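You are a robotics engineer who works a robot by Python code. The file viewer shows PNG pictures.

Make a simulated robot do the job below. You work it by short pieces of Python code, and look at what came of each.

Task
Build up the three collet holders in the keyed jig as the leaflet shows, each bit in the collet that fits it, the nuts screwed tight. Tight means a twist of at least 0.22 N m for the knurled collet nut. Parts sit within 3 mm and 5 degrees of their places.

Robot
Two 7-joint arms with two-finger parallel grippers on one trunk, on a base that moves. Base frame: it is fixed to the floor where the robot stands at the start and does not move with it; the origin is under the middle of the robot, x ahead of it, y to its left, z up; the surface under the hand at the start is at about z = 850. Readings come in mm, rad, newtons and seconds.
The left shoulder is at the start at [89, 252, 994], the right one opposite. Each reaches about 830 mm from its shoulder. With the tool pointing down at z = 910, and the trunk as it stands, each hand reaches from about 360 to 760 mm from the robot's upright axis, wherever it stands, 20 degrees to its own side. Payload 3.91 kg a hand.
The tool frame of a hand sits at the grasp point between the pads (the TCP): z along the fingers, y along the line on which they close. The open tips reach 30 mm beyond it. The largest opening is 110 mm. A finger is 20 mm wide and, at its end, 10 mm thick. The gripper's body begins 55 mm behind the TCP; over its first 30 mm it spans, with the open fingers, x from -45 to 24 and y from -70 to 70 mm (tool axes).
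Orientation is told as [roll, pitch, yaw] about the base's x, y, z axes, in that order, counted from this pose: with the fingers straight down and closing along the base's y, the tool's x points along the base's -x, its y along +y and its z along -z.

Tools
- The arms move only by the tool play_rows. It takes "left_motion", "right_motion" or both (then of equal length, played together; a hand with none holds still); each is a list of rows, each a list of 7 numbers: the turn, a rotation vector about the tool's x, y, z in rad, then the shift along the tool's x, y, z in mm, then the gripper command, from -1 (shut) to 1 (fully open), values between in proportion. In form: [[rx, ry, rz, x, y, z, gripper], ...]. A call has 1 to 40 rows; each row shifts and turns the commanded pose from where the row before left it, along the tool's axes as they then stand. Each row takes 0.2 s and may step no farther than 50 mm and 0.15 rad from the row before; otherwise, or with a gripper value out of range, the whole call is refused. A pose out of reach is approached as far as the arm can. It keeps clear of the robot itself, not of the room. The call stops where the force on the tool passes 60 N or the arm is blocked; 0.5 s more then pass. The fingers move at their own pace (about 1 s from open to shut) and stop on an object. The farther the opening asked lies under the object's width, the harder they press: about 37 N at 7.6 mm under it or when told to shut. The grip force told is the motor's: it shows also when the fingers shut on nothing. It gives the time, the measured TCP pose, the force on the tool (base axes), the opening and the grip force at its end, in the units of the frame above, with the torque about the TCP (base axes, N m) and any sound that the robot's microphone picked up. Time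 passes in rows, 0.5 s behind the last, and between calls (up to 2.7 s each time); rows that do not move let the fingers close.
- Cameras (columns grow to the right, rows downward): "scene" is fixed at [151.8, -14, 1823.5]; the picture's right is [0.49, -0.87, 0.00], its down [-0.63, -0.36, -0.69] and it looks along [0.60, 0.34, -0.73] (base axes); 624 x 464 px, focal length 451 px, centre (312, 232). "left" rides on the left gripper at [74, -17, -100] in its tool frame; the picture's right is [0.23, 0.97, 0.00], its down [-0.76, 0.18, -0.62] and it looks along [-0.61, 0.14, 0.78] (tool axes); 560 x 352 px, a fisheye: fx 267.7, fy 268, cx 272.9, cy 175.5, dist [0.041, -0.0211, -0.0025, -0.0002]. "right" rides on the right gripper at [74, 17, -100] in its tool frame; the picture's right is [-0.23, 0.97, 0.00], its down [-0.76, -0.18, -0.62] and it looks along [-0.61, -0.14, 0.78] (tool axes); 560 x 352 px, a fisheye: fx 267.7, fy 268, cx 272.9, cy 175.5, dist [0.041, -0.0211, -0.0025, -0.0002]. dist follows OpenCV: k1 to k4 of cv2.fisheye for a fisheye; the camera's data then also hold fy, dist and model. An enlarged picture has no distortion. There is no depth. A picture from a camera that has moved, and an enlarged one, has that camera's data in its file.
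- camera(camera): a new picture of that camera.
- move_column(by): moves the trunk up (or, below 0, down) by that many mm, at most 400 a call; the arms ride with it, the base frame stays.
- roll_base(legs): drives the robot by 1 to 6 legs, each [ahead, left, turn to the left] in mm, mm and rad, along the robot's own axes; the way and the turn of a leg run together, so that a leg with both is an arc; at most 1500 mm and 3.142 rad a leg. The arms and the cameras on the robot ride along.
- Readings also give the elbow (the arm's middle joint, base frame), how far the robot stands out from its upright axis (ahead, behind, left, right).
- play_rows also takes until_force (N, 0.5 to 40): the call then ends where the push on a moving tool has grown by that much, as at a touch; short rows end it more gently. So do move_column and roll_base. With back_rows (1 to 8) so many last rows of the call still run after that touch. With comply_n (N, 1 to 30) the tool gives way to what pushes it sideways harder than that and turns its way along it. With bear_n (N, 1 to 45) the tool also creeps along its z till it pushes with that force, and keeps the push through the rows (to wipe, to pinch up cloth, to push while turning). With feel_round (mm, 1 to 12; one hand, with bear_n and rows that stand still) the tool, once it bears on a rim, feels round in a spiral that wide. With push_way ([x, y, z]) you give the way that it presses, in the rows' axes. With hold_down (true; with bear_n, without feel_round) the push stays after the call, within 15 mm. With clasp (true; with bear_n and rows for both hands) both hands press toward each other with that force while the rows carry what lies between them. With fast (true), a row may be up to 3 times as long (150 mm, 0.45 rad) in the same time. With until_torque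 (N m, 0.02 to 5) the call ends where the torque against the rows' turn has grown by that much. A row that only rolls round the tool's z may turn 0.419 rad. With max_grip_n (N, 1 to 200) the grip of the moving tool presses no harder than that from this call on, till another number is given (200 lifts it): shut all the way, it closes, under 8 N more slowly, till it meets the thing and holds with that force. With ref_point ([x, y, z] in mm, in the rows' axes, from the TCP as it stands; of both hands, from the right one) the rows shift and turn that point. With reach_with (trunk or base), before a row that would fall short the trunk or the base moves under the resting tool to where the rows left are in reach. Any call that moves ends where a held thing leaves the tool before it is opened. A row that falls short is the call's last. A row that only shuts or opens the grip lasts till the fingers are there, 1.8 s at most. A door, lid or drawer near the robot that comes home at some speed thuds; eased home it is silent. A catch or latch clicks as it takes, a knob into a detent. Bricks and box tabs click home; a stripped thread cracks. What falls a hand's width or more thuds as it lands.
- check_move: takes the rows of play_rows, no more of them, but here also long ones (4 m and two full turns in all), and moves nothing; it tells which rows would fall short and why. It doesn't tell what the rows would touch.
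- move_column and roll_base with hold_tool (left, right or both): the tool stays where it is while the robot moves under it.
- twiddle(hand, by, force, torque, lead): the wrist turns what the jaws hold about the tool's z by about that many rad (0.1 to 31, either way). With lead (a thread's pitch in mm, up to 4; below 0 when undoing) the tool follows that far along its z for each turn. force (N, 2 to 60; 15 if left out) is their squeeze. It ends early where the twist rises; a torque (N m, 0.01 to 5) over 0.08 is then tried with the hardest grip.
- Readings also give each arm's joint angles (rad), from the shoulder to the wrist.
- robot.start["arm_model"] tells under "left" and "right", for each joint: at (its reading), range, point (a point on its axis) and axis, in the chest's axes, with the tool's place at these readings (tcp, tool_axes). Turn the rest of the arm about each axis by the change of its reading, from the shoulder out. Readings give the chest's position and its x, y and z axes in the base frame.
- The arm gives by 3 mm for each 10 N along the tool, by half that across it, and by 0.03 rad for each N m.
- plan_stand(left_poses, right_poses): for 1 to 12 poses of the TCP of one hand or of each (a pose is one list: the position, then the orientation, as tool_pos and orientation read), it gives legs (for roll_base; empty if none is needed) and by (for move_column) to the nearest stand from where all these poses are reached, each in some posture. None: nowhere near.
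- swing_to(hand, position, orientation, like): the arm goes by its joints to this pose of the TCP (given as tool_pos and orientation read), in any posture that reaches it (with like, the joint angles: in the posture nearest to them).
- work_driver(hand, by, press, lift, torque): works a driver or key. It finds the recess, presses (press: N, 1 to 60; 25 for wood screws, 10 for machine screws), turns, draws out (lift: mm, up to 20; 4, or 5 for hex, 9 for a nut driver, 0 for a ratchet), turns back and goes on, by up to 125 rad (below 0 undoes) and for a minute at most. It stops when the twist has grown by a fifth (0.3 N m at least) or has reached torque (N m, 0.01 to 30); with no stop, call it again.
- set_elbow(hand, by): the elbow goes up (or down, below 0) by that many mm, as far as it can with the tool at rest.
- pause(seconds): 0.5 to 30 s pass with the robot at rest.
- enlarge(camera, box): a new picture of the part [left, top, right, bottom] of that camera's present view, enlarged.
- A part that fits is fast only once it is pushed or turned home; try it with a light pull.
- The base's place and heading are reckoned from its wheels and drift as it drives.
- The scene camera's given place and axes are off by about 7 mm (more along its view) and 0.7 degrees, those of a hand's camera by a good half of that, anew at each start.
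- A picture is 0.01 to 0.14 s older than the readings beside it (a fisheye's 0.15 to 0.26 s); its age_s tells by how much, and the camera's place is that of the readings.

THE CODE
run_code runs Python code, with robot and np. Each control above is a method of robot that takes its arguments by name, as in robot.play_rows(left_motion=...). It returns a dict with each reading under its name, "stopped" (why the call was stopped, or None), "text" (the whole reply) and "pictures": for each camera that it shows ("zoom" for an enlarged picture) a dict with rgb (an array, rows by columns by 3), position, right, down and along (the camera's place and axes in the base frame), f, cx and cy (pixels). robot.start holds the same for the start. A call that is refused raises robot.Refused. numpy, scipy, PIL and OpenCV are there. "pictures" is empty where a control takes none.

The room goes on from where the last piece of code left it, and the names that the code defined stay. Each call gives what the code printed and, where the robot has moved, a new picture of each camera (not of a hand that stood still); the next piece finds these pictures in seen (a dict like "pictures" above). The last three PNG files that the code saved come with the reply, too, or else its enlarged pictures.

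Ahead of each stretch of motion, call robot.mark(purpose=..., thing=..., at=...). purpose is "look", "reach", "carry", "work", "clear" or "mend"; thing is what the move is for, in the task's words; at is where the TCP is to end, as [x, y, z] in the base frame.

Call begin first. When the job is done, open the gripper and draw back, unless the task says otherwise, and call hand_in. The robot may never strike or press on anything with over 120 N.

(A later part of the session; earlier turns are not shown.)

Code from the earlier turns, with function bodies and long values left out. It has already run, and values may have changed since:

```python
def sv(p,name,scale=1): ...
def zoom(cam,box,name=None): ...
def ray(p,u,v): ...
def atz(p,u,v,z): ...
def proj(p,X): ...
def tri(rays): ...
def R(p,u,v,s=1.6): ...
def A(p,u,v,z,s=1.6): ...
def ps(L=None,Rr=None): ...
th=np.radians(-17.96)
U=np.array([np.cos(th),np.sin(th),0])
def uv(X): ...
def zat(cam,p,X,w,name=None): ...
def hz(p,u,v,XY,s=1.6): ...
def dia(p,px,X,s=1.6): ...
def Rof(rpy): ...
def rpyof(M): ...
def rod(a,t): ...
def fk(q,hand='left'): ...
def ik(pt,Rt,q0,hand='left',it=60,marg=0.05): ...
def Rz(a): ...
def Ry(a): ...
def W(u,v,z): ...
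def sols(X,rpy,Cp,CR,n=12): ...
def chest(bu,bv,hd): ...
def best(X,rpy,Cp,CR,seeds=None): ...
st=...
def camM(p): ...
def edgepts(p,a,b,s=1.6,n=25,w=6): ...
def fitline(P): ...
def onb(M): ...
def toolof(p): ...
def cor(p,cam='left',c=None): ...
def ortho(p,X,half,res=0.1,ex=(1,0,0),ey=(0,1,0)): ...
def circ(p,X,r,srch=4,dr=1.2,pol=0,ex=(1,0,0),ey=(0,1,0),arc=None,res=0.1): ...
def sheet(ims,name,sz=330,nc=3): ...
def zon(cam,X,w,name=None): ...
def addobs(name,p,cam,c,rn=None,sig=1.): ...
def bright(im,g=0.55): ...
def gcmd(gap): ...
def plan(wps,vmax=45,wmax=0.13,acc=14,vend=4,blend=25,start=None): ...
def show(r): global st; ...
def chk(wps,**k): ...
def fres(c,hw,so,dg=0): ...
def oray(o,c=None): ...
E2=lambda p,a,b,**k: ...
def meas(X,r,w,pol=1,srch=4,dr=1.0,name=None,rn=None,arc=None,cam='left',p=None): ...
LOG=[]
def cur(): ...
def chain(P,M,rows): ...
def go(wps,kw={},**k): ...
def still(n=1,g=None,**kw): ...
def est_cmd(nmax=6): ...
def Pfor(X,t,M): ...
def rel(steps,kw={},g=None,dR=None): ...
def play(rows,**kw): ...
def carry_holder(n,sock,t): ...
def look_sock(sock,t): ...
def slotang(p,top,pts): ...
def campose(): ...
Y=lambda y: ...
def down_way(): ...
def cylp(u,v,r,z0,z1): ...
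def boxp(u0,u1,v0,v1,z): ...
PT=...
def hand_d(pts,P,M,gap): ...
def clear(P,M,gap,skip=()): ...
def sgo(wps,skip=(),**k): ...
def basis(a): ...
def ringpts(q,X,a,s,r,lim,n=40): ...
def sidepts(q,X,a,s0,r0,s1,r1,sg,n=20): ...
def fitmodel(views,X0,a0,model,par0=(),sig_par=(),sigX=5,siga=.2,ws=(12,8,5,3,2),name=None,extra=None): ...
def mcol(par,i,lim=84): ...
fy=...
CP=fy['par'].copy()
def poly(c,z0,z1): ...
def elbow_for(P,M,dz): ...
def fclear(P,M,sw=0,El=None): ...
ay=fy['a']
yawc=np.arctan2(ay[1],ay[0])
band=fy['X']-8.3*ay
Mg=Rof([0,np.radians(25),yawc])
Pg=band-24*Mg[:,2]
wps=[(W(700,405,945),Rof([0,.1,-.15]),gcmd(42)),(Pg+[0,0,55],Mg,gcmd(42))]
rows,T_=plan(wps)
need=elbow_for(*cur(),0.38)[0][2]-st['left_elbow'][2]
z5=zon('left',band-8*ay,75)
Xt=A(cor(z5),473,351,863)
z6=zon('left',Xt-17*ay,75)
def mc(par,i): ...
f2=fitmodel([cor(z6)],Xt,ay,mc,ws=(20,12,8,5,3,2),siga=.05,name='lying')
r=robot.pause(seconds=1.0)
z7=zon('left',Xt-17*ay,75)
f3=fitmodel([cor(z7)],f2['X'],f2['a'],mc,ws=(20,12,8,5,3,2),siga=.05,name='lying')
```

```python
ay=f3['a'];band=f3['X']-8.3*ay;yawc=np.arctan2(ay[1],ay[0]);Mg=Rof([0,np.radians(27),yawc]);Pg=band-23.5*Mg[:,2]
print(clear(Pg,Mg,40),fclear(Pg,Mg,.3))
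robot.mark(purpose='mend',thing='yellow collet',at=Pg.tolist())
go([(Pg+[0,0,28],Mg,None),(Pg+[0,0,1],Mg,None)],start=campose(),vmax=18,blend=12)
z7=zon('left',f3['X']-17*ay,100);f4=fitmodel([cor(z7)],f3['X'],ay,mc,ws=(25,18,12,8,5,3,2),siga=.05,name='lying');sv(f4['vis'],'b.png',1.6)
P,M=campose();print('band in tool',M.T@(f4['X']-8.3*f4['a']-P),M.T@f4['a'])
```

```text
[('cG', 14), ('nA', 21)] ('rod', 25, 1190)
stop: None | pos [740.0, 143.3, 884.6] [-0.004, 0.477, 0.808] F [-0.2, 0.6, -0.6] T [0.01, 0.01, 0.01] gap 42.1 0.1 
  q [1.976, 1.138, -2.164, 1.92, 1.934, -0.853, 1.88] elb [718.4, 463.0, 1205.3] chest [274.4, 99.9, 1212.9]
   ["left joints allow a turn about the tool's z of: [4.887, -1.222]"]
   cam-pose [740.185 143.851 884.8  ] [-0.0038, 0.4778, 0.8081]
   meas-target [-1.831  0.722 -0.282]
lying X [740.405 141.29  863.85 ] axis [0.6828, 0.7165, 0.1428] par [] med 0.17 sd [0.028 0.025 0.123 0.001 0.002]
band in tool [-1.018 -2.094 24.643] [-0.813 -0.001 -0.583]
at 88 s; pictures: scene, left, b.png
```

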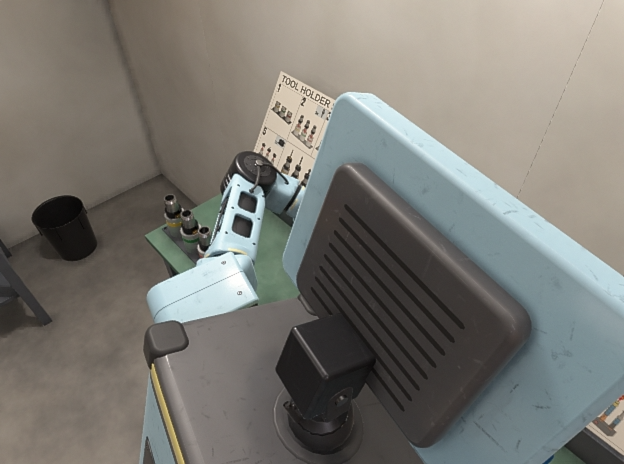

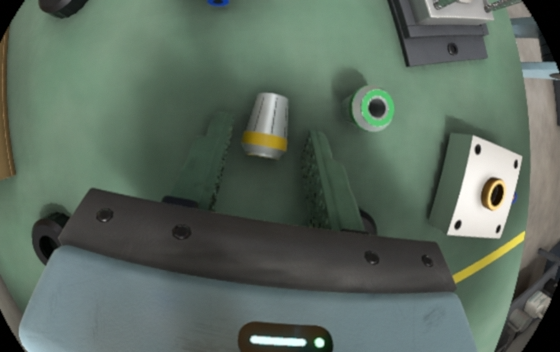

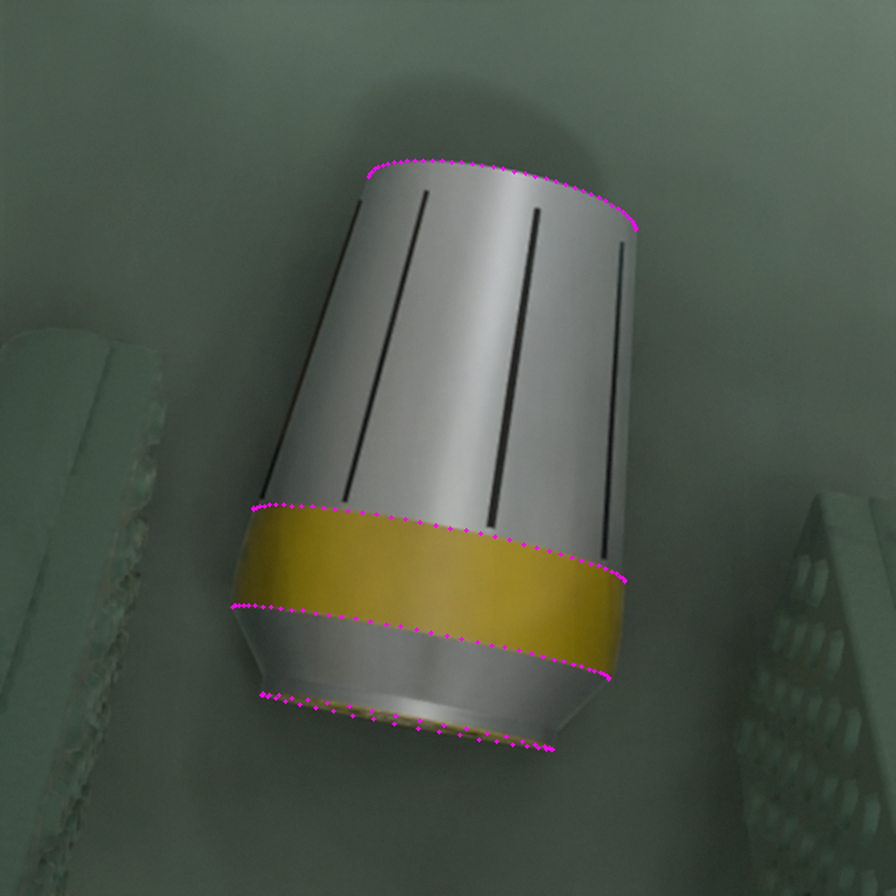

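```python
play([[0,0,0,-1.5,-2.1,0.6,gcmd(33)],[0,0,0,0,0,0,-1.]],max_grip_n=25)
def inhand(model,t,at,w,mid=17,ws=(25,18,12,8,5,3,2),siga=.08,**k):
    P,M=campose();X=P+M@t;a=M@at;z=zon('left',X-mid*a,w);f=fitmodel([cor(z)],X,a,model,ws=ws,siga=siga,name='inhand',**k)
    f['t']=M.T@(f['X']-P);f['at']=M.T@f['a'];f['p']=z;print('   in tool',f['t'],np.round(f['at'],4).tolist());return f
P,M=campose();f5=inhand(mc,M.T@(f4['X']-P),M.T@f4['a'],100);sv(f5['vis'],'b.png',1.6)
HT=dict(Y=np.array([756.3,781.3,985.2]),G=np.array([729.5,701.3,985.2]),R=np.array([703.4,621.0,985.2]))
at=f5['at'];tt=f5['t'];pit=-np.arctan2(-at[0],-at[2]);print('place pitch',pit)
for yj in (0.55,0.8):
    Mj=Rof([0,pit,yj]);print(Mj@at);E=Pfor(HT['Y']+[0,0,34.2+14],tt,Mj)
    wps=[(P+[0,0,100],M,None),(W(690,420,1060),Rof([0,.2,.8]),None),(W(680,700,1085),Rof([0,-.5,yj]),None),(E+[0,0,45]+60*U,Mj,None),(E+[0,0,30],Mj,None),(E,Mj,None)]
    chk(wps,blend=30);rows,T_=plan(wps,blend=30);print(min([clear(x[:3],Rof(x[3:6]),26)[0] for x in T_],key=lambda a:a[1]),uv(E+Mj@[80,-17,-110]),uv(E+Mj@[26,70,-55]),uv(E+Mj@[26,-70,-55]))
```

```text
stop: None | pos [741.3, 143.9, 883.8] [-0.004, 0.477, 0.808] F [0.0, -1.2, -0.8] T [0.01, -0.01, 0.02] gap 24.2 21.2 
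  q [1.97, 1.133, -2.161, 1.909, 1.939, -0.853, 1.871] elb [718.6, 461.7, 1203.6] chest [274.3, 100.0, 1212.9]
   ["left joints allow a turn about the tool's z of: [4.887, -1.222]"]
   cam-pose [741.971 143.388 883.747] [-0.0034, 0.4783, 0.808]
inhand X [741.029 141.026 864.842] axis [0.6838, 0.716, 0.1406] par [] med 0.18 sd [0.03  0.028 0.115 0.001 0.002]
   in tool [-6.523 -0.061 17.857] [-0.8135, -0.0012, -0.5815]
place pitch -0.950187587739944
[ 0.001 -0.001  1.   ]
24 every row is in reach
('cG', 20) [ 391.12   848.123 1037.365] [ 374.473  962.535 1049.311] [ 480.886  871.562 1049.311]
[ 0.001 -0.001  1.   ]
24 every row is in reach
('cG', 20) [ 425.583  830.486 1037.365] [ 381.147  937.223 1049.311] [ 506.759  875.405 1049.311]
at 89 s; pictures: scene, left, b.png
```

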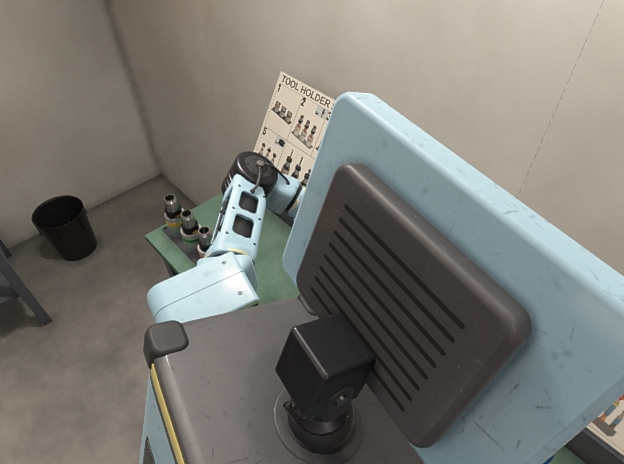

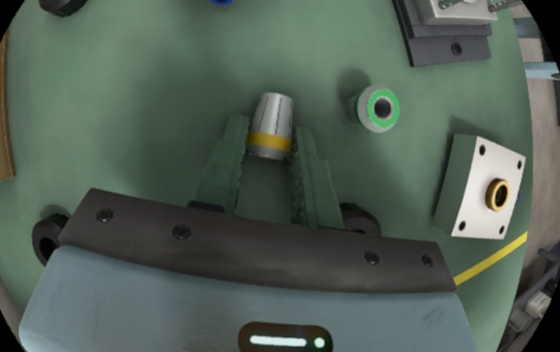

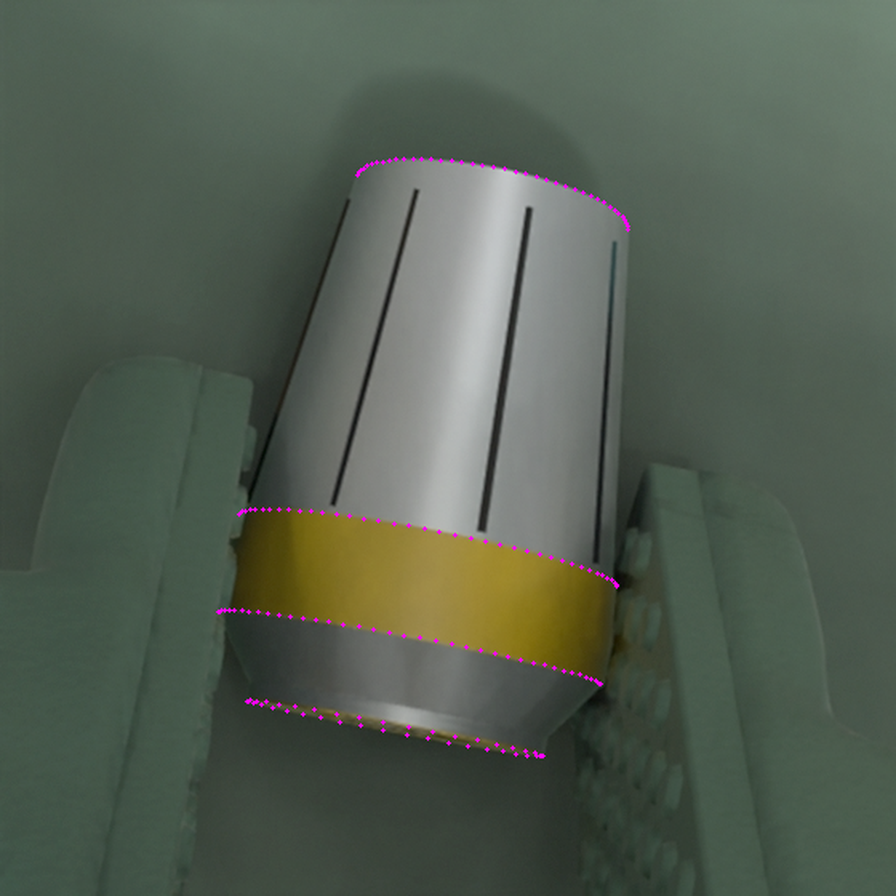

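```python
yj=0.55;Mj=Rof([0,pit,yj]);E=Pfor(HT['Y']+[0,0,34.2+8],tt,Mj);P,M=cur()
robot.mark(purpose='carry',thing='yellow collet',at=(E-[0,0,21]).tolist())
wps=[(P+[0,0,100],M,None),(W(690,420,1060),Rof([0,.2,.8]),None),(W(680,700,1085),Rof([0,-.5,yj]),None),(E+[0,0,51]+60*U,Mj,None),(E+[0,0,36],Mj,None),(E,Mj,None)]
sgo(wps,blend=30)
f5=inhand(mc,tt,at,100);za=zoom('left',[200,20,340,160],'a.png');zs=zoom('scene',[130,160,210,230],'c.png')
```

```text
cmd-meas [ 0.704 -0.379  0.058] [0.0023, -0.0009, 0.0005] n 3 rms 0.47
24 every row is in reach ('rod', 25)
stop: None | pos [743.2, 770.0, 1035.4] [0.003, -0.954, 0.547] F [-0.5, 0.8, -0.6] T [-0.01, 0.0, -0.01] gap 24.3 21.2 
  q [1.672, 2.513, -1.789, 1.855, 0.745, -0.431, 1.107] elb [331.9, 622.3, 1258.9] chest [274.1, 100.9, 1214.3]
   ["left joints allow a turn about the tool's z of: [6.283, -2.269]"]
   cam-pose [ 743.577  769.796 1035.103] [0.0018, -0.9543, 0.5463]
   meas-target [ 2.928 -1.98   2.625]
inhand X [ 760.167  779.443 1029.629] axis [0.0063, -0.0009, 1.0] par [] med 0.19 sd [0.157 0.116 0.042 0.002 0.003]
   in tool [-6.739 -0.005 18.475] [-0.8189, -0.0037, -0.5739]
at 96 s; pictures: scene, left, a.png, c.png
```

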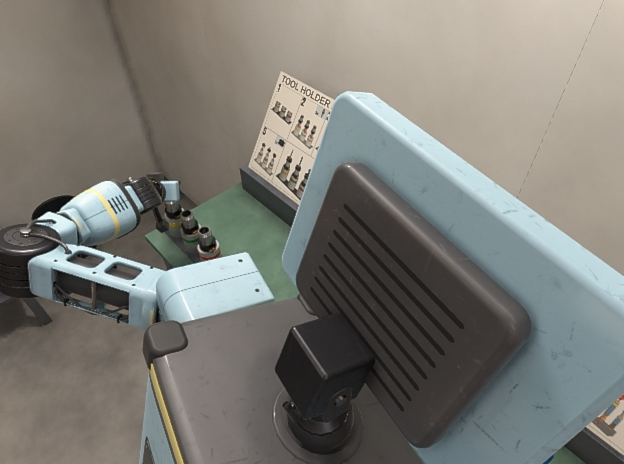

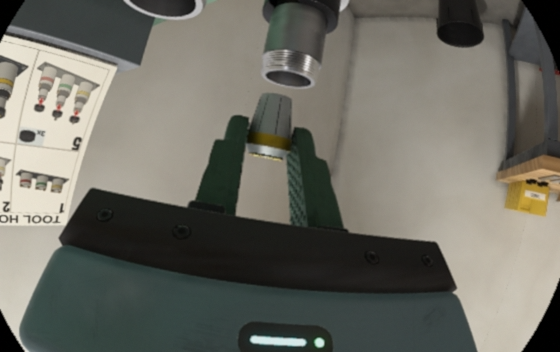

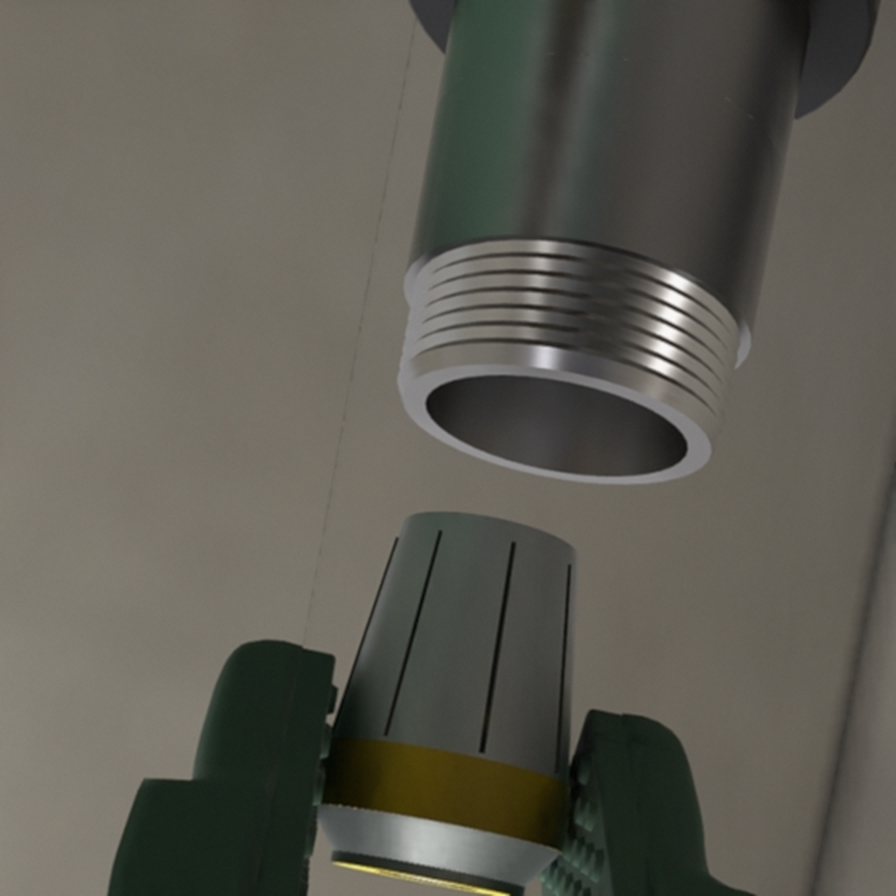

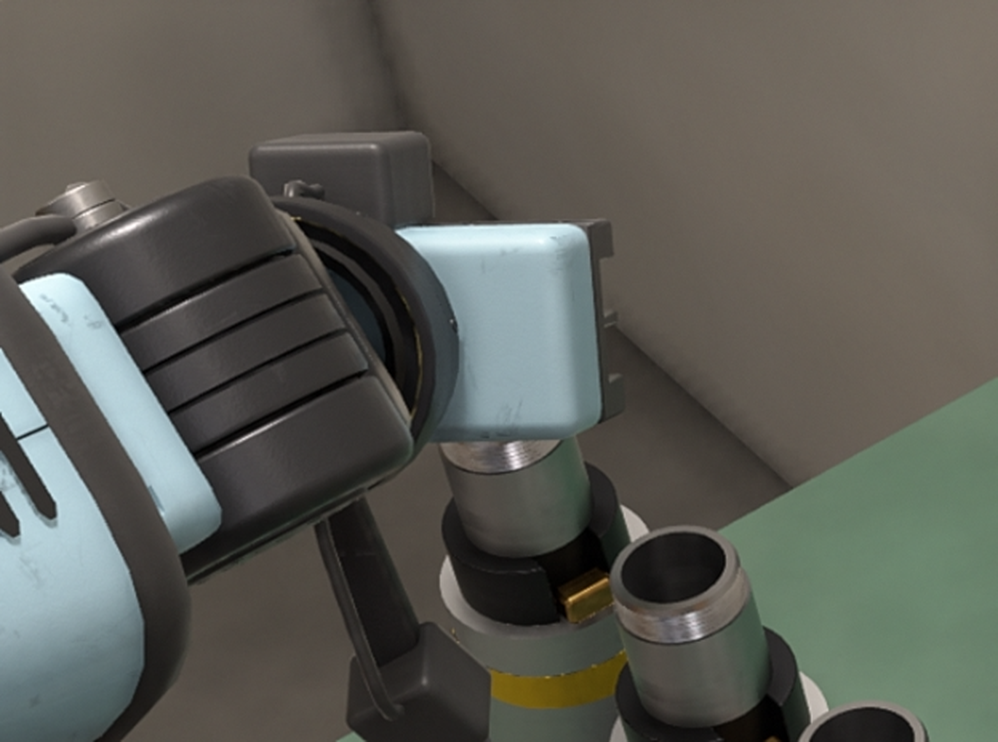

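```python
def mhold(par,i): return [('r',0,13.15,175)]
q=cor(za);o,d=R(q,556,426);X0=o+d*np.linalg.norm(HT['Y']-o)
fh=fitmodel([q],X0,[0,0,1],mhold,ws=(10,6,4,2),siga=.01,name='rim');sv(fh['vis'],'b.png')
P,M=campose();corner=P+M@[10,0,30];off=fh['X']-(f5['X']-25*f5['a']);dz=fh['X'][2]-corner[2];print(off,dz)
assert np.abs(off[:2]).max()<8
n=int(np.ceil((-dz-8+2)/3))
rel([(off[0]/2,off[1]/2,-2),(off[0]/2,off[1]/2,-3),(0,0,-3)]+[(0,0,(dz+8+0.5)/n)]*n,kw=dict(until_force=4))
za=zoom('left',[200,60,340,200],'a.png')
```

```text
rim X [757.749 783.14  983.249] axis [0.0009, 0.0015, 1.0] par [] med 0.11 sd [0.488 0.39  0.211 0.004 0.003]
[ -2.261   3.673 -21.381] -26.05898484545571
stop: stopped in row 10 (left hand): the force on the tool changed by as much as was asked; the commanded pose now lies on the row's line, as far along as the tool got | pos [741.2, 773.6, 1011.4] [0.002, -0.956, 0.546] F [0.0, 0.1, -0.1] T [-0.02, 0.0, 0.02] gap 24.3 20.6 
  q [1.742, 2.505, -1.854, 1.824, 0.688, -0.419, 1.108] elb [330.1, 623.2, 1236.5] chest [274.0, 100.8, 1214.2]
   ["left joints allow a turn about the tool's z of: [6.283, -2.269]", "stopped in row 10 (left hand): the force on the tool changed by as much as was asked; the commanded pose now lies on the row's line, as far along as the tool got"]
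   cam-pose [ 741.168  773.92  1011.302] [0.002, -0.9548, 0.546]
at 99 s; pictures: scene, left, b.png, a.png
```

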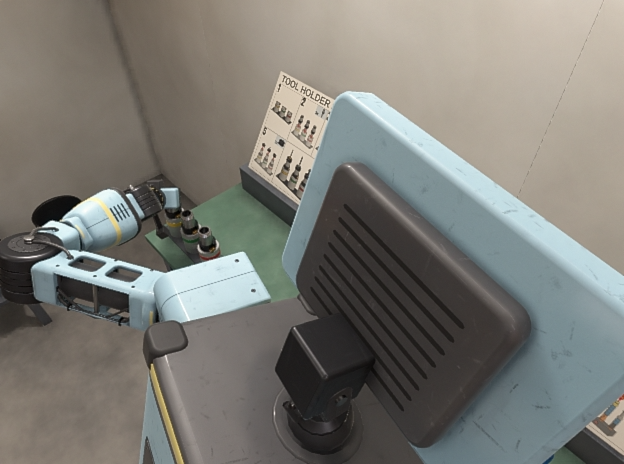

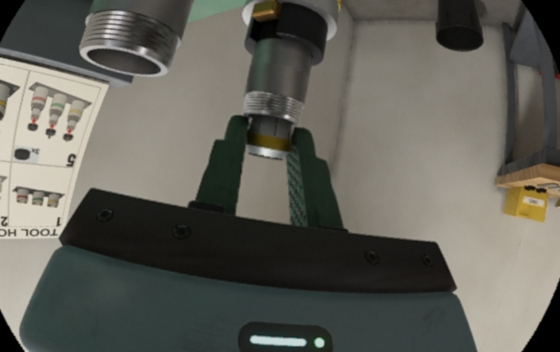

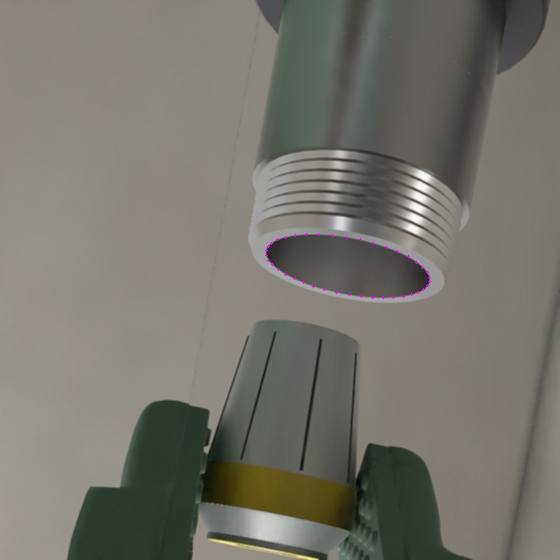

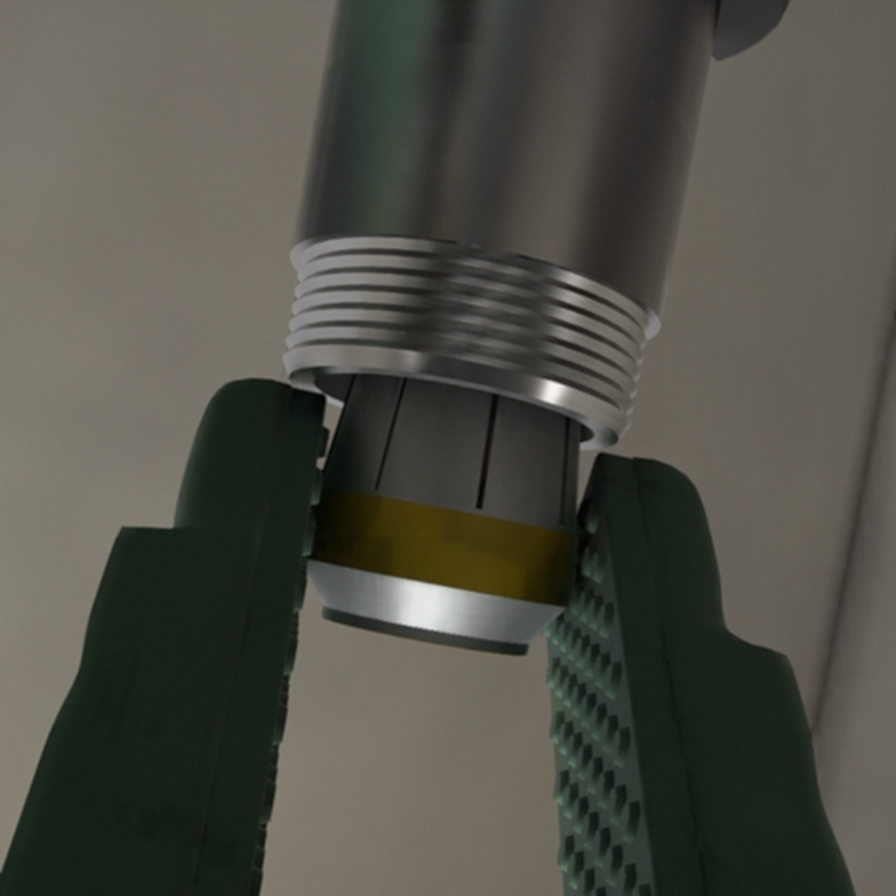

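```python
P,M=cur()
robot.mark(purpose='clear',thing='yellow collet',at=(P+[0,0,60]).tolist())
play([[0,0,0,0,0,0,gcmd(27)],[0,0,0,0,0,0,gcmd(42)]])
za=zoom('left',[200,60,340,200],'a.png')
for y in range(-60,71,10):
    Mc=Rof([0,0,th+np.radians(y)]);X=W(595,350,903);print(y,clear(X,Mc,42,['cG']),fclear(X,Mc,0))
```

```text
stop: None | pos [741.0, 775.7, 1011.6] [0.002, -0.954, 0.546] F [-0.7, 0.7, 0.1] T [0.01, 0.0, -0.02] gap 41.8 0.0 
  q [1.738, 2.505, -1.854, 1.82, 0.689, -0.414, 1.107] elb [332.9, 622.2, 1238.4] chest [274.1, 100.9, 1214.3]
   ["left joints allow a turn about the tool's z of: [6.283, -2.269]"]
   cam-pose [ 740.458  775.58  1011.672] [-0.0001, -0.9546, 0.5478]
-60 [('tie', 4), ('nA', 29)] ('rod', 65, 1141)
-50 [('tie', 6), ('nA', 25)] ('rod', 65, 1141)
-40 [('tie', 5), ('nA', 22)] ('rod', 65, 1141)
-30 [('tie', 2), ('nA', 22)] ('rod', 65, 1141)
-20 [('tie', 9), ('cyl', 12)] ('rod', 65, 1141)
-10 [('tie', 8), ('cyl', 9)] ('rod', 65, 1141)
0 [('tie', 6), ('cyl', 15)] ('rod', 65, 1141)
10 [('tie', -4), ('cyl', 18)] ('rod', 65, 1141)
20 [('tie', -17), ('cyl', 20)] ('rod', 65, 1141)
30 [('tie', -28), ('cyl', 19)] ('rod', 65, 1141)
40 [('tie', -16), ('cyl', 16)] ('rod', 65, 1141)
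50 [('tie', -2), ('cyl', 22)] ('rod', 65, 1141)
60 [('tie', 12), ('cyl', 24)] ('rod', 65, 1141)
70 [('cyl', 14), ('tie', 15)] ('rod', 65, 1141)
at 99 s; pictures: scene, left, a.png
```

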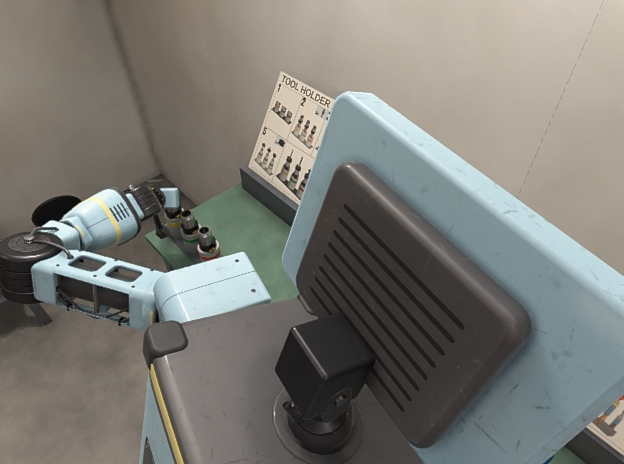

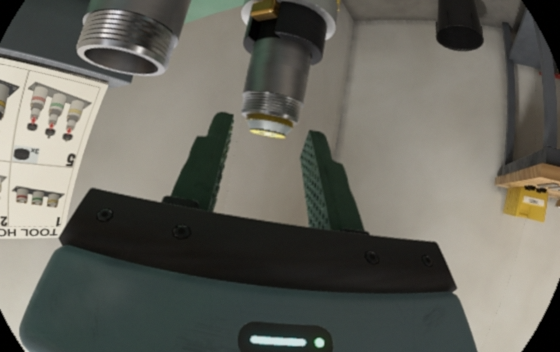

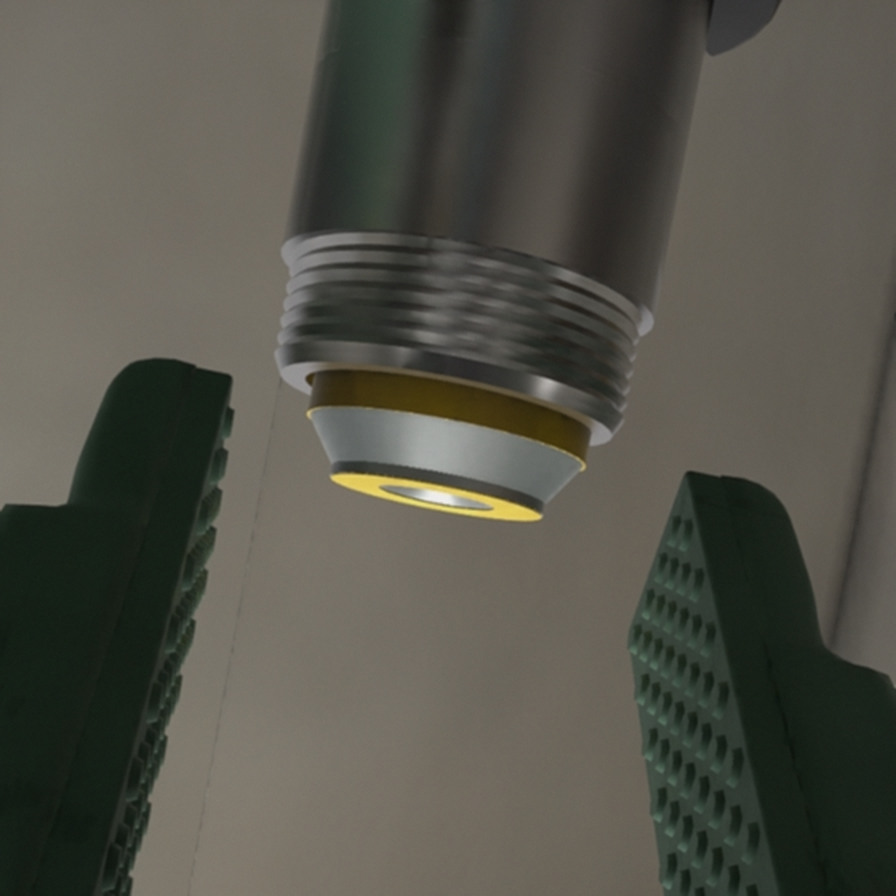

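```python
def mctop(par,i): return [('r',0,CP[0],175),('r',-CP[1],CP[3],84)]
q=cor(za);o,d=R(q,437,496);fcY=fitmodel([q],o+d*np.linalg.norm(HT['Y']+[0,0,8]-o),[0,0,1],mctop,ws=(10,6,4,2),siga=.05,name='cY seated')
def search(X,gap,skip,ys,ps,off=0):
    out=[]
    for y in ys:
        for p in ps:
            Mc=Rof([0,np.radians(p),th+np.radians(y)]);Pc=X-off*Mc[:,2]
            cl=min([clear(Pc+[0,0,dz],Mc,gap,skip)[0] for dz in (0,40,80)],key=lambda a:a[1]);out.append((cl[1],cl[0],y,p,fclear(Pc,Mc,0)[:2]))
    out.sort(reverse=True);return out
for o in search(W(595,350,876),42,['cG'],range(-100,101,8),(-20,-10,0,10,15,20),25)[:12]: print(o)
```

```text
cY seated X [752.556 781.049 994.368] axis [-0.0023, 0.0021, 1.0] par [] med 0.18 sd [0.51  0.383 0.084 0.003 0.003]
(33, 'tie', 60, 20, ('rod', 35))
(29, 'tie', 52, 20, ('rod', 35))
(28, 'tie', 68, 20, ('rod', 37))
(27, 'cyl', 68, 15, ('rod', 46))
(26, 'tie', 44, 20, ('rod', 36))
(24, 'tie', 76, 20, ('rod', 39))
(24, 'tie', 76, 15, ('rod', 48))
(24, 'tie', 60, 15, ('rod', 45))
(22, 'tie', 36, 20, ('rod', 37))
(21, 'tie', -100, -10, ('rod', 56))
(21, 'cyl', 68, 10, ('rod', 54))
(20, 'tie', 28, 20, ('rod', 38))
at 99 s; pictures: none, as the robot has not moved
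```

```python
P,M=cur();Mg=Rof([0,np.radians(15),th+np.radians(66)]);XG=np.array([674.5,149.4,883.8]);Pg=XG-[0,0,7.8]-25.5*Mg[:,2]
robot.mark(purpose='reach',thing='green collet',at=Pg.tolist())
wps=[(P+[0,0,65],M,None),(W(640,800,1090),Rof([0,-.45,.65]),None),(W(680,520,1085),Rof([0,.15,.8]),None),(Pg+[0,0,165],Mg,None),(Pg+[0,0,40],Mg,None)]
sgo(wps,blend=40,skip=['cG'])
g=meas(XG,9.72,70,pol=0,srch=5,dr=.5);sheet([g,g['p']],'a.png')
```

```text
cmd-meas [ 0.355 -0.83  -0.185] [0.0006, 0.0002, -0.0] n 2 rms 0.38
24 every row is in reach ('tie', 41)
stop: None | pos [676.7, 153.8, 939.4] [0.002, 0.261, 0.837] F [-0.4, -0.3, 0.2] T [0.03, 0.02, 0.0] gap 41.8 0.1 
  q [0.901, 1.124, -0.747, 2.29, 1.4, -1.541, 2.379] elb [668.1, 495.7, 1080.4] chest [274.3, 100.1, 1214.8]
   ["left joints allow a turn about the tool's z of: [5.411, -0.698]"]
   cam-pose [676.86  153.989 939.582] [0.0026, 0.2608, 0.836]
   meas-target [-2.053 -0.319 -1.049]
None X [675.097 149.434 883.8  ] r 9.652 mad 0.020 byR [675.226 149.717 882.548] tool [-10.384  -1.848  56.442]
at 105 s; pictures: scene, left, a.png
```

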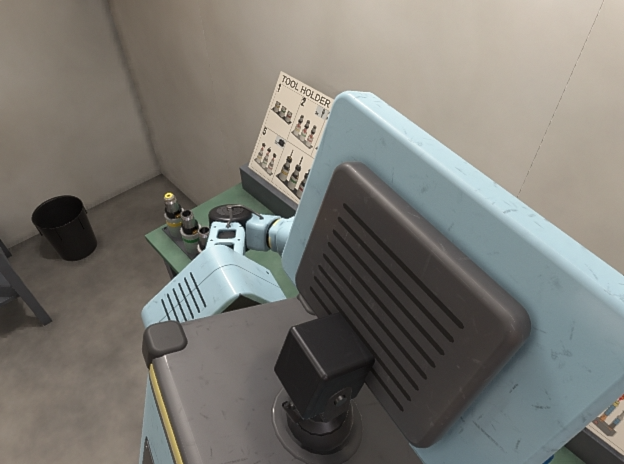

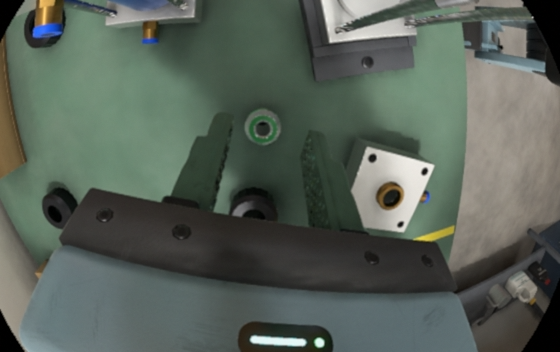

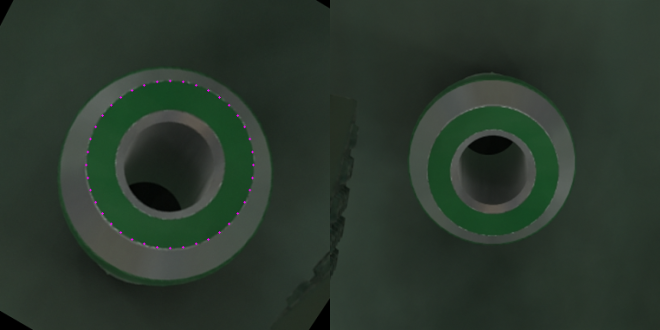

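```python
XG=np.array([*g['X'][:2],883.3]);P,M=campose();Pg=XG-[0,0,7.8]-25.5*M[:,2]
print(clear(Pg,M,42,['cG']),fclear(Pg,M,El=np.array(st['left_elbow'])-[0,0,22]))
go([(Pg+[0,0,22],None,None),(Pg+[0,0,.5],None,None)],start=campose(),vmax=16,blend=10)
g=meas(XG,9.72,80,pol=0,srch=5,dr=.5);P,M=campose();d=M.T@(g['X']-[0,0,7.8]-P)-[0,0,25.5];print(d,g['mad'])
if g['mad']<.08 and np.abs(d).max()<4:
    play([[0,0,0,*map(float,d),gcmd(33)],[0,0,0,0,0,0,-1.]])
    P,M=campose();f5=inhand(mctop,M.T@(g['X']-P),M.T@[0,0,1],90,mid=4,ws=(14,10,6,4,2),siga=.02);sv(f5['vis'],'b.png',1.3)
```

```text
[('cyl', 28), ('tie', 30)] ('rod', 29, 1058)
stop: None | pos [681.1, 153.7, 901.1] [0.002, 0.259, 0.837] F [-0.7, -0.2, 0.2] T [0.0, 0.01, -0.03] gap 41.8 0.0 
  q [0.836, 1.107, -0.785, 2.232, 1.316, -1.475, 2.327] elb [664.4, 495.6, 1074.0] chest [274.4, 100.2, 1214.8]
   ["left joints allow a turn about the tool's z of: [5.236, -0.698]"]
   cam-pose [681.314 154.367 901.69 ] [0.0021, 0.2605, 0.8376]
   meas-target [1.746 0.119 1.051]
None X [675.129 150.803 883.3  ] r 9.726 mad 0.020 byR [675.12  150.777 883.392] tool [ 2.303  1.871 20.177]
[0.233 1.865 2.293] 0.019625538294924853
stop: None | pos [678.8, 153.6, 898.9] [0.001, 0.263, 0.837] F [-1.9, -0.4, -0.3] T [0.03, 0.02, 0.02] gap 24.0 21.5 
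  q [0.827, 1.11, -0.787, 2.238, 1.307, -1.464, 2.33] elb [662.2, 496.6, 1071.4] chest [274.4, 100.2, 1214.8]
   ["left joints allow a turn about the tool's z of: [5.236, -0.698]"]
   cam-pose [678.714 154.998 898.382] [0.0016, 0.2627, 0.8373]
inhand X [674.09  151.307 883.698] axis [0.0042, 0.0098, 0.9999] par [] med 0.25 sd [0.037 0.052 0.198 0.01  0.007]
   in tool [ 2.91  -0.067 15.449] [0.2496, 0.0056, -0.9683]
at 107 s; pictures: scene, left, b.png
```

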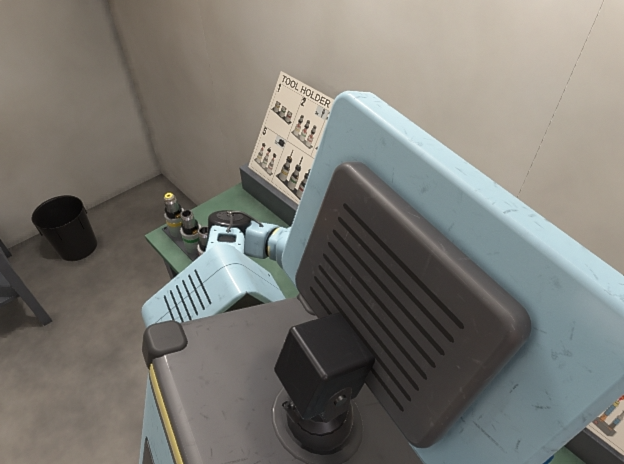

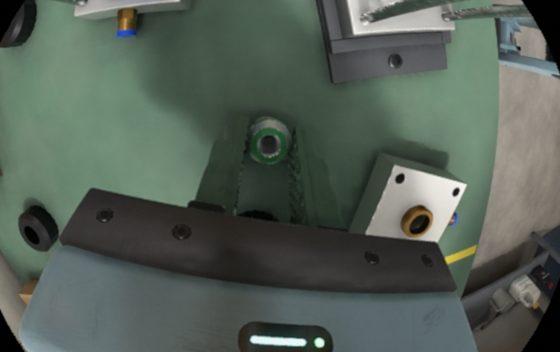

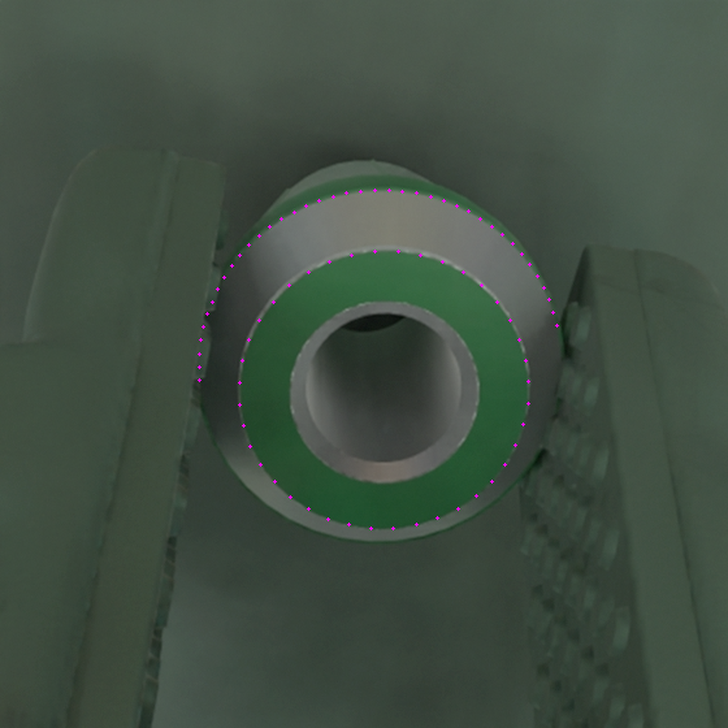

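```python
tt,at=f5['t'],f5['at'];P,M=cur();pit=rpyof(M)[1];Mj=Rof([0,pit,1.25]);E=Pfor(HT['G']+[0,0,34.2+10],tt,Mj);PT.pop('cG')
robot.mark(purpose='carry',thing='green collet',at=(E-[0,0,27]).tolist())
wps=[(P+[0,0,150],M,None),(W(660,500,1075),Rof([0,pit,.95]),None),(W(640,760,1075),Mj,None),(E+[0,0,32],Mj,None),(E,Mj,None)]
sgo(wps,blend=30)
f5=inhand(mctop,tt,at,90,mid=4,ws=(14,10,6,4,2),siga=.02);za=zoom('left',[210,70,330,190],'a.png');zs=zoom('scene',[130,160,230,250],'c.png')
```

```text
cmd-meas [-0.138 -0.025  0.368] [0.0007, -0.0011, 0.0001] n 5 rms 0.43
22 every row is in reach ('tie', 31)
stop: None | pos [734.3, 708.6, 1045.0] [0.005, 0.265, 1.252] F [-0.7, 1.0, -1.4] T [-0.01, 0.02, 0.0] gap 23.9 20.9 
  q [1.222, 2.129, -1.447, 1.23, 2.26, -1.457, 0.82] elb [484.0, 618.8, 1304.8] chest [274.3, 101.1, 1214.6]
   ["left joints allow a turn about the tool's z of: [3.84, -2.443]"]
   cam-pose [ 733.363  708.573 1045.583] [0.0049, 0.2653, 1.2524]
   meas-target [1.775 0.778 2.019]
inhand X [ 730.277  702.008 1031.966] axis [0.0121, 0.0301, 0.9995] par [] med 0.33 sd [0.033 0.064 0.239 0.008 0.008]
   in tool [ 2.913 -0.08  15.508] [0.2311, 0.0027, -0.9729]
at 112 s; pictures: scene, left, a.png, c.png
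```

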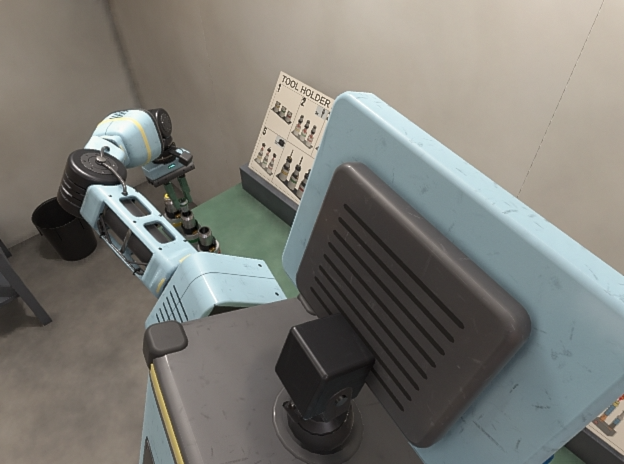

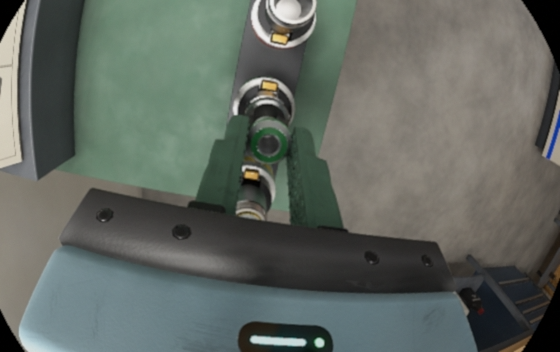

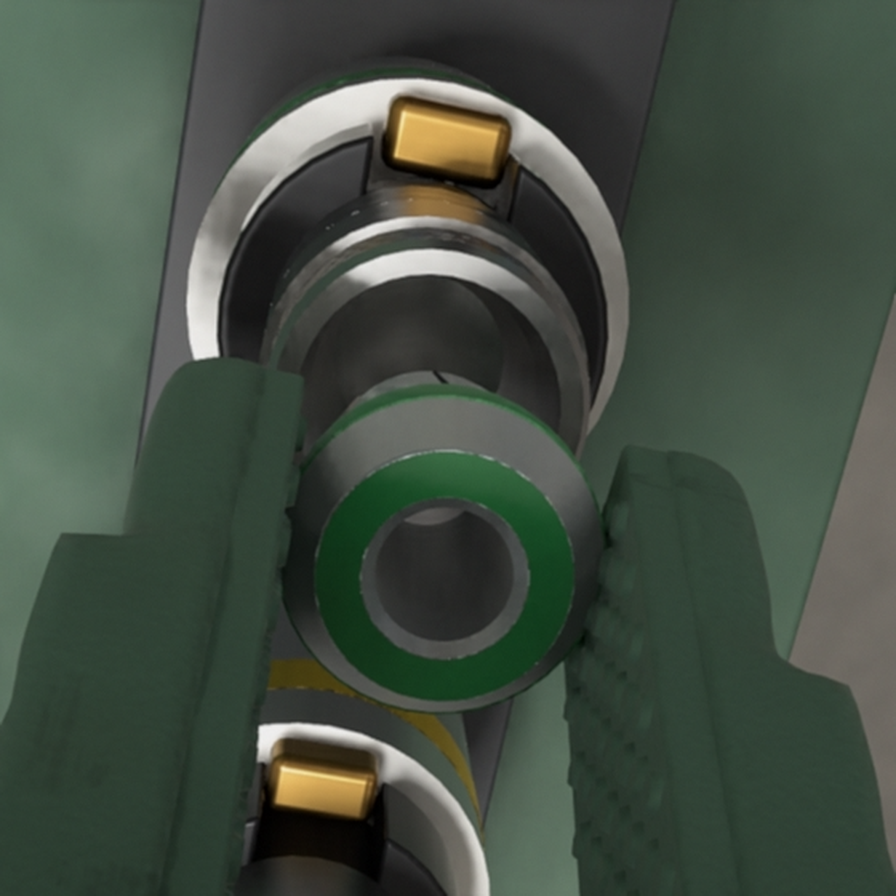

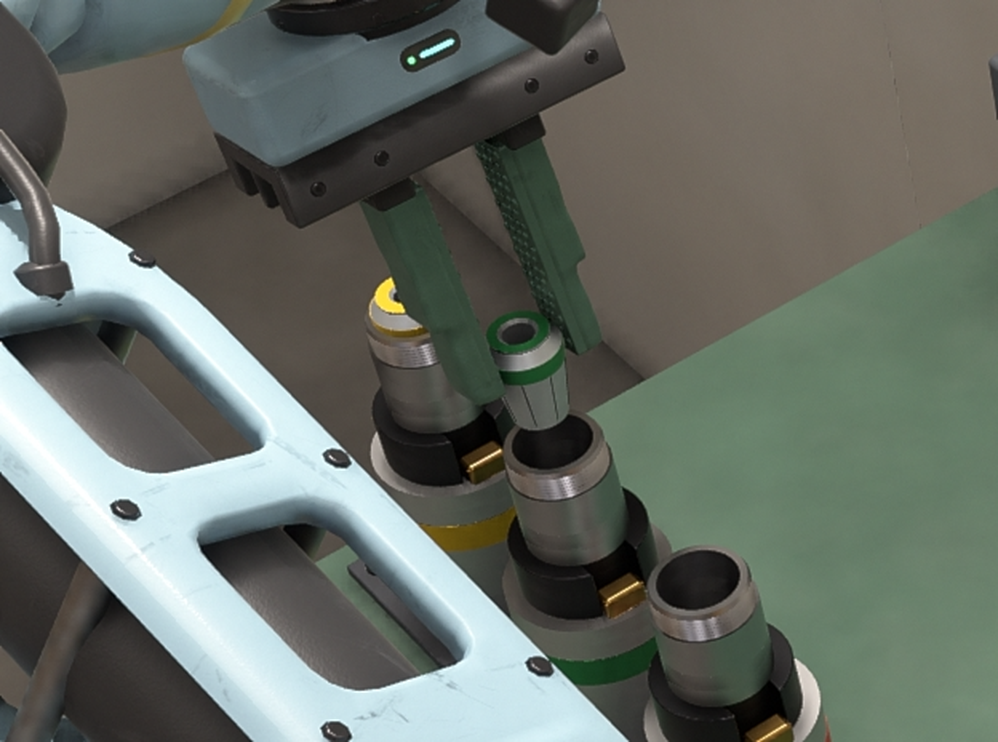

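```python
def lower_collet(n,f5,za):
    q=cor(za);fh=fitmodel([q],HT[n],[0,0,1],lambda p,i:[('r',0,13.15,80),('r',-59.2,28.05,80)],ws=(20,14,10,6,4,2),siga=.004,name='rim');sv(fh['vis'],'b.png')
    P,M=campose();cz=min((P+M@[s,0,30])[2] for s in (-10,10));off=fh['X']-(f5['X']-15*f5['a']);dz=fh['X'][2]-cz;print(off,dz)
    assert np.abs(off[:2]).max()<6
    k=int(np.ceil((-dz-10)/3.2))
    rel([(off[0]/2,off[1]/2,-3),(off[0]/2,off[1]/2,-4),(0,0,-4)]+[(0,0,(dz+11+1.2)/k)]*k,kw=dict(until_force=4))
lower_collet('G',f5,za)
zs=zoom('scene',[150,180,230,250],'c.png')
```

```text
rim X [729.27  699.922 983.   ] axis [0.0001, -0.0014, 1.0] par [] med 0.14 sd [0.048 0.1   0.748 0.001 0.001]
[ -0.825  -1.636 -33.973] -31.592525916668365
stop: stopped in row 10 (left hand): the force on the tool changed by as much as was asked; the commanded pose now lies on the row's line, as far along as the tool got | pos [732.1, 706.5, 1017.8] [0.005, 0.264, 1.252] F [-0.1, -0.9, 0.2] T [0.04, -0.07, 0.02] gap 23.9 21.4 
  q [1.25, 2.112, -1.522, 1.253, 2.264, -1.389, 0.815] elb [486.9, 620.4, 1295.4] chest [274.2, 100.9, 1214.6]
   ["left joints allow a turn about the tool's z of: [3.84, -2.443]", "stopped in row 10 (left hand): the force on the tool changed by as much as was asked; the commanded pose now lies on the row's line, as far along as the tool got"]
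   cam-pose [ 731.426  706.588 1017.559] [0.0051, 0.2643, 1.2522]
at 114 s; pictures: scene, left, b.png, c.png
```

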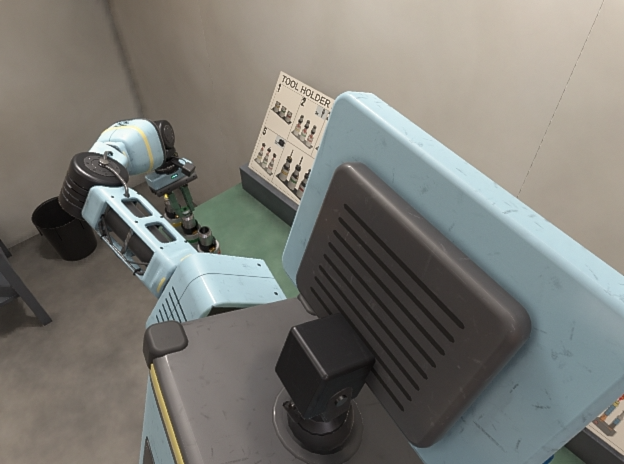

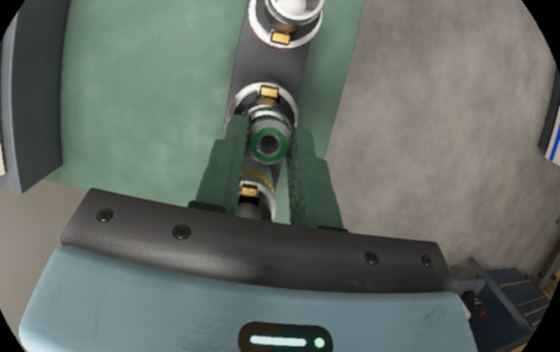

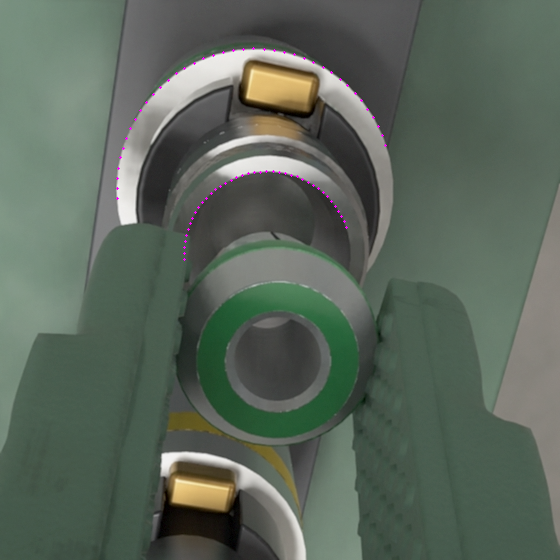

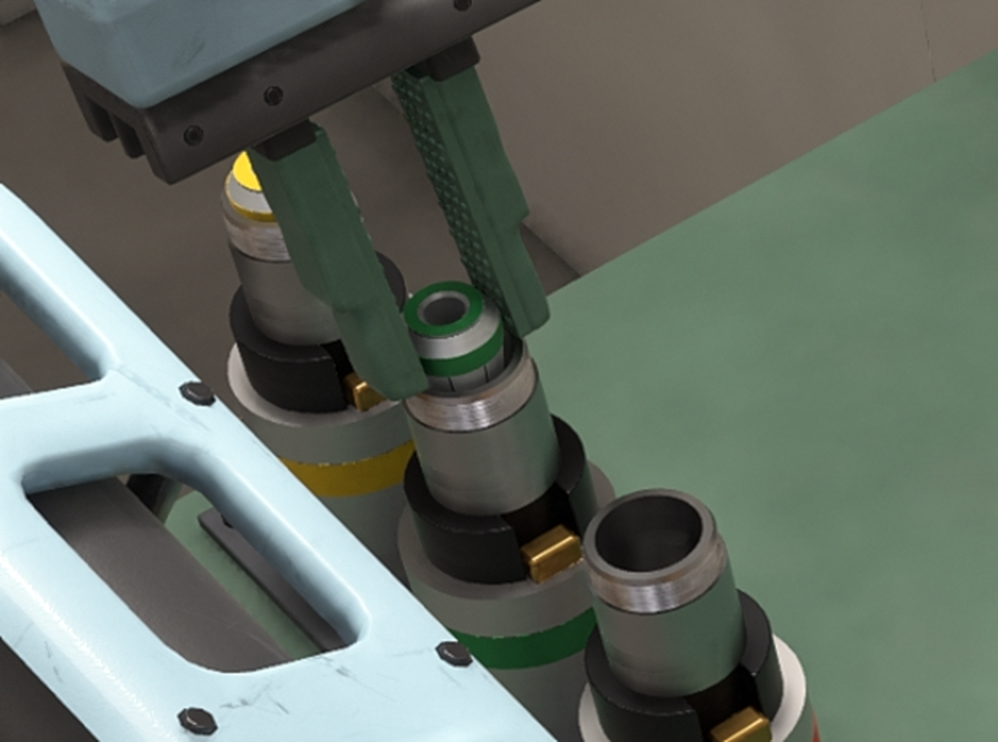

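```python
P,M=cur()
robot.mark(purpose='clear',thing='green collet',at=(P+[0,0,60]).tolist())
play([[0,0,0,0,0,0,gcmd(27)],[0,0,0,0,0,0,gcmd(42)]])
g=meas(HT['G']+[0,0,9],9.72,90,pol=0,srch=5,dr=.5)
zrr=zoom('right',[260,10,420,150],'a.png');sheet([g,g['p']],'b.png')
```

```text
stop: None | pos [732.3, 706.0, 1017.8] [0.005, 0.264, 1.252] F [0.1, -0.4, 0.2] T [0.0, -0.02, 0.02] gap 42.2 0.1 
  q [1.248, 2.114, -1.522, 1.255, 2.264, -1.389, 0.819] elb [484.5, 621.5, 1299.9] chest [274.2, 101.0, 1214.6]
   ["left joints allow a turn about the tool's z of: [3.84, -2.443]"]
   cam-pose [ 731.613  706.147 1017.514] [0.0052, 0.2642, 1.2523]
None X [729.5   699.771 994.2  ] r 9.691 mad 0.020 byR [729.496 699.895 993.775] tool [ 0.17  -0.775 24.339]
at 115 s; pictures: scene, left, a.png, b.png
```

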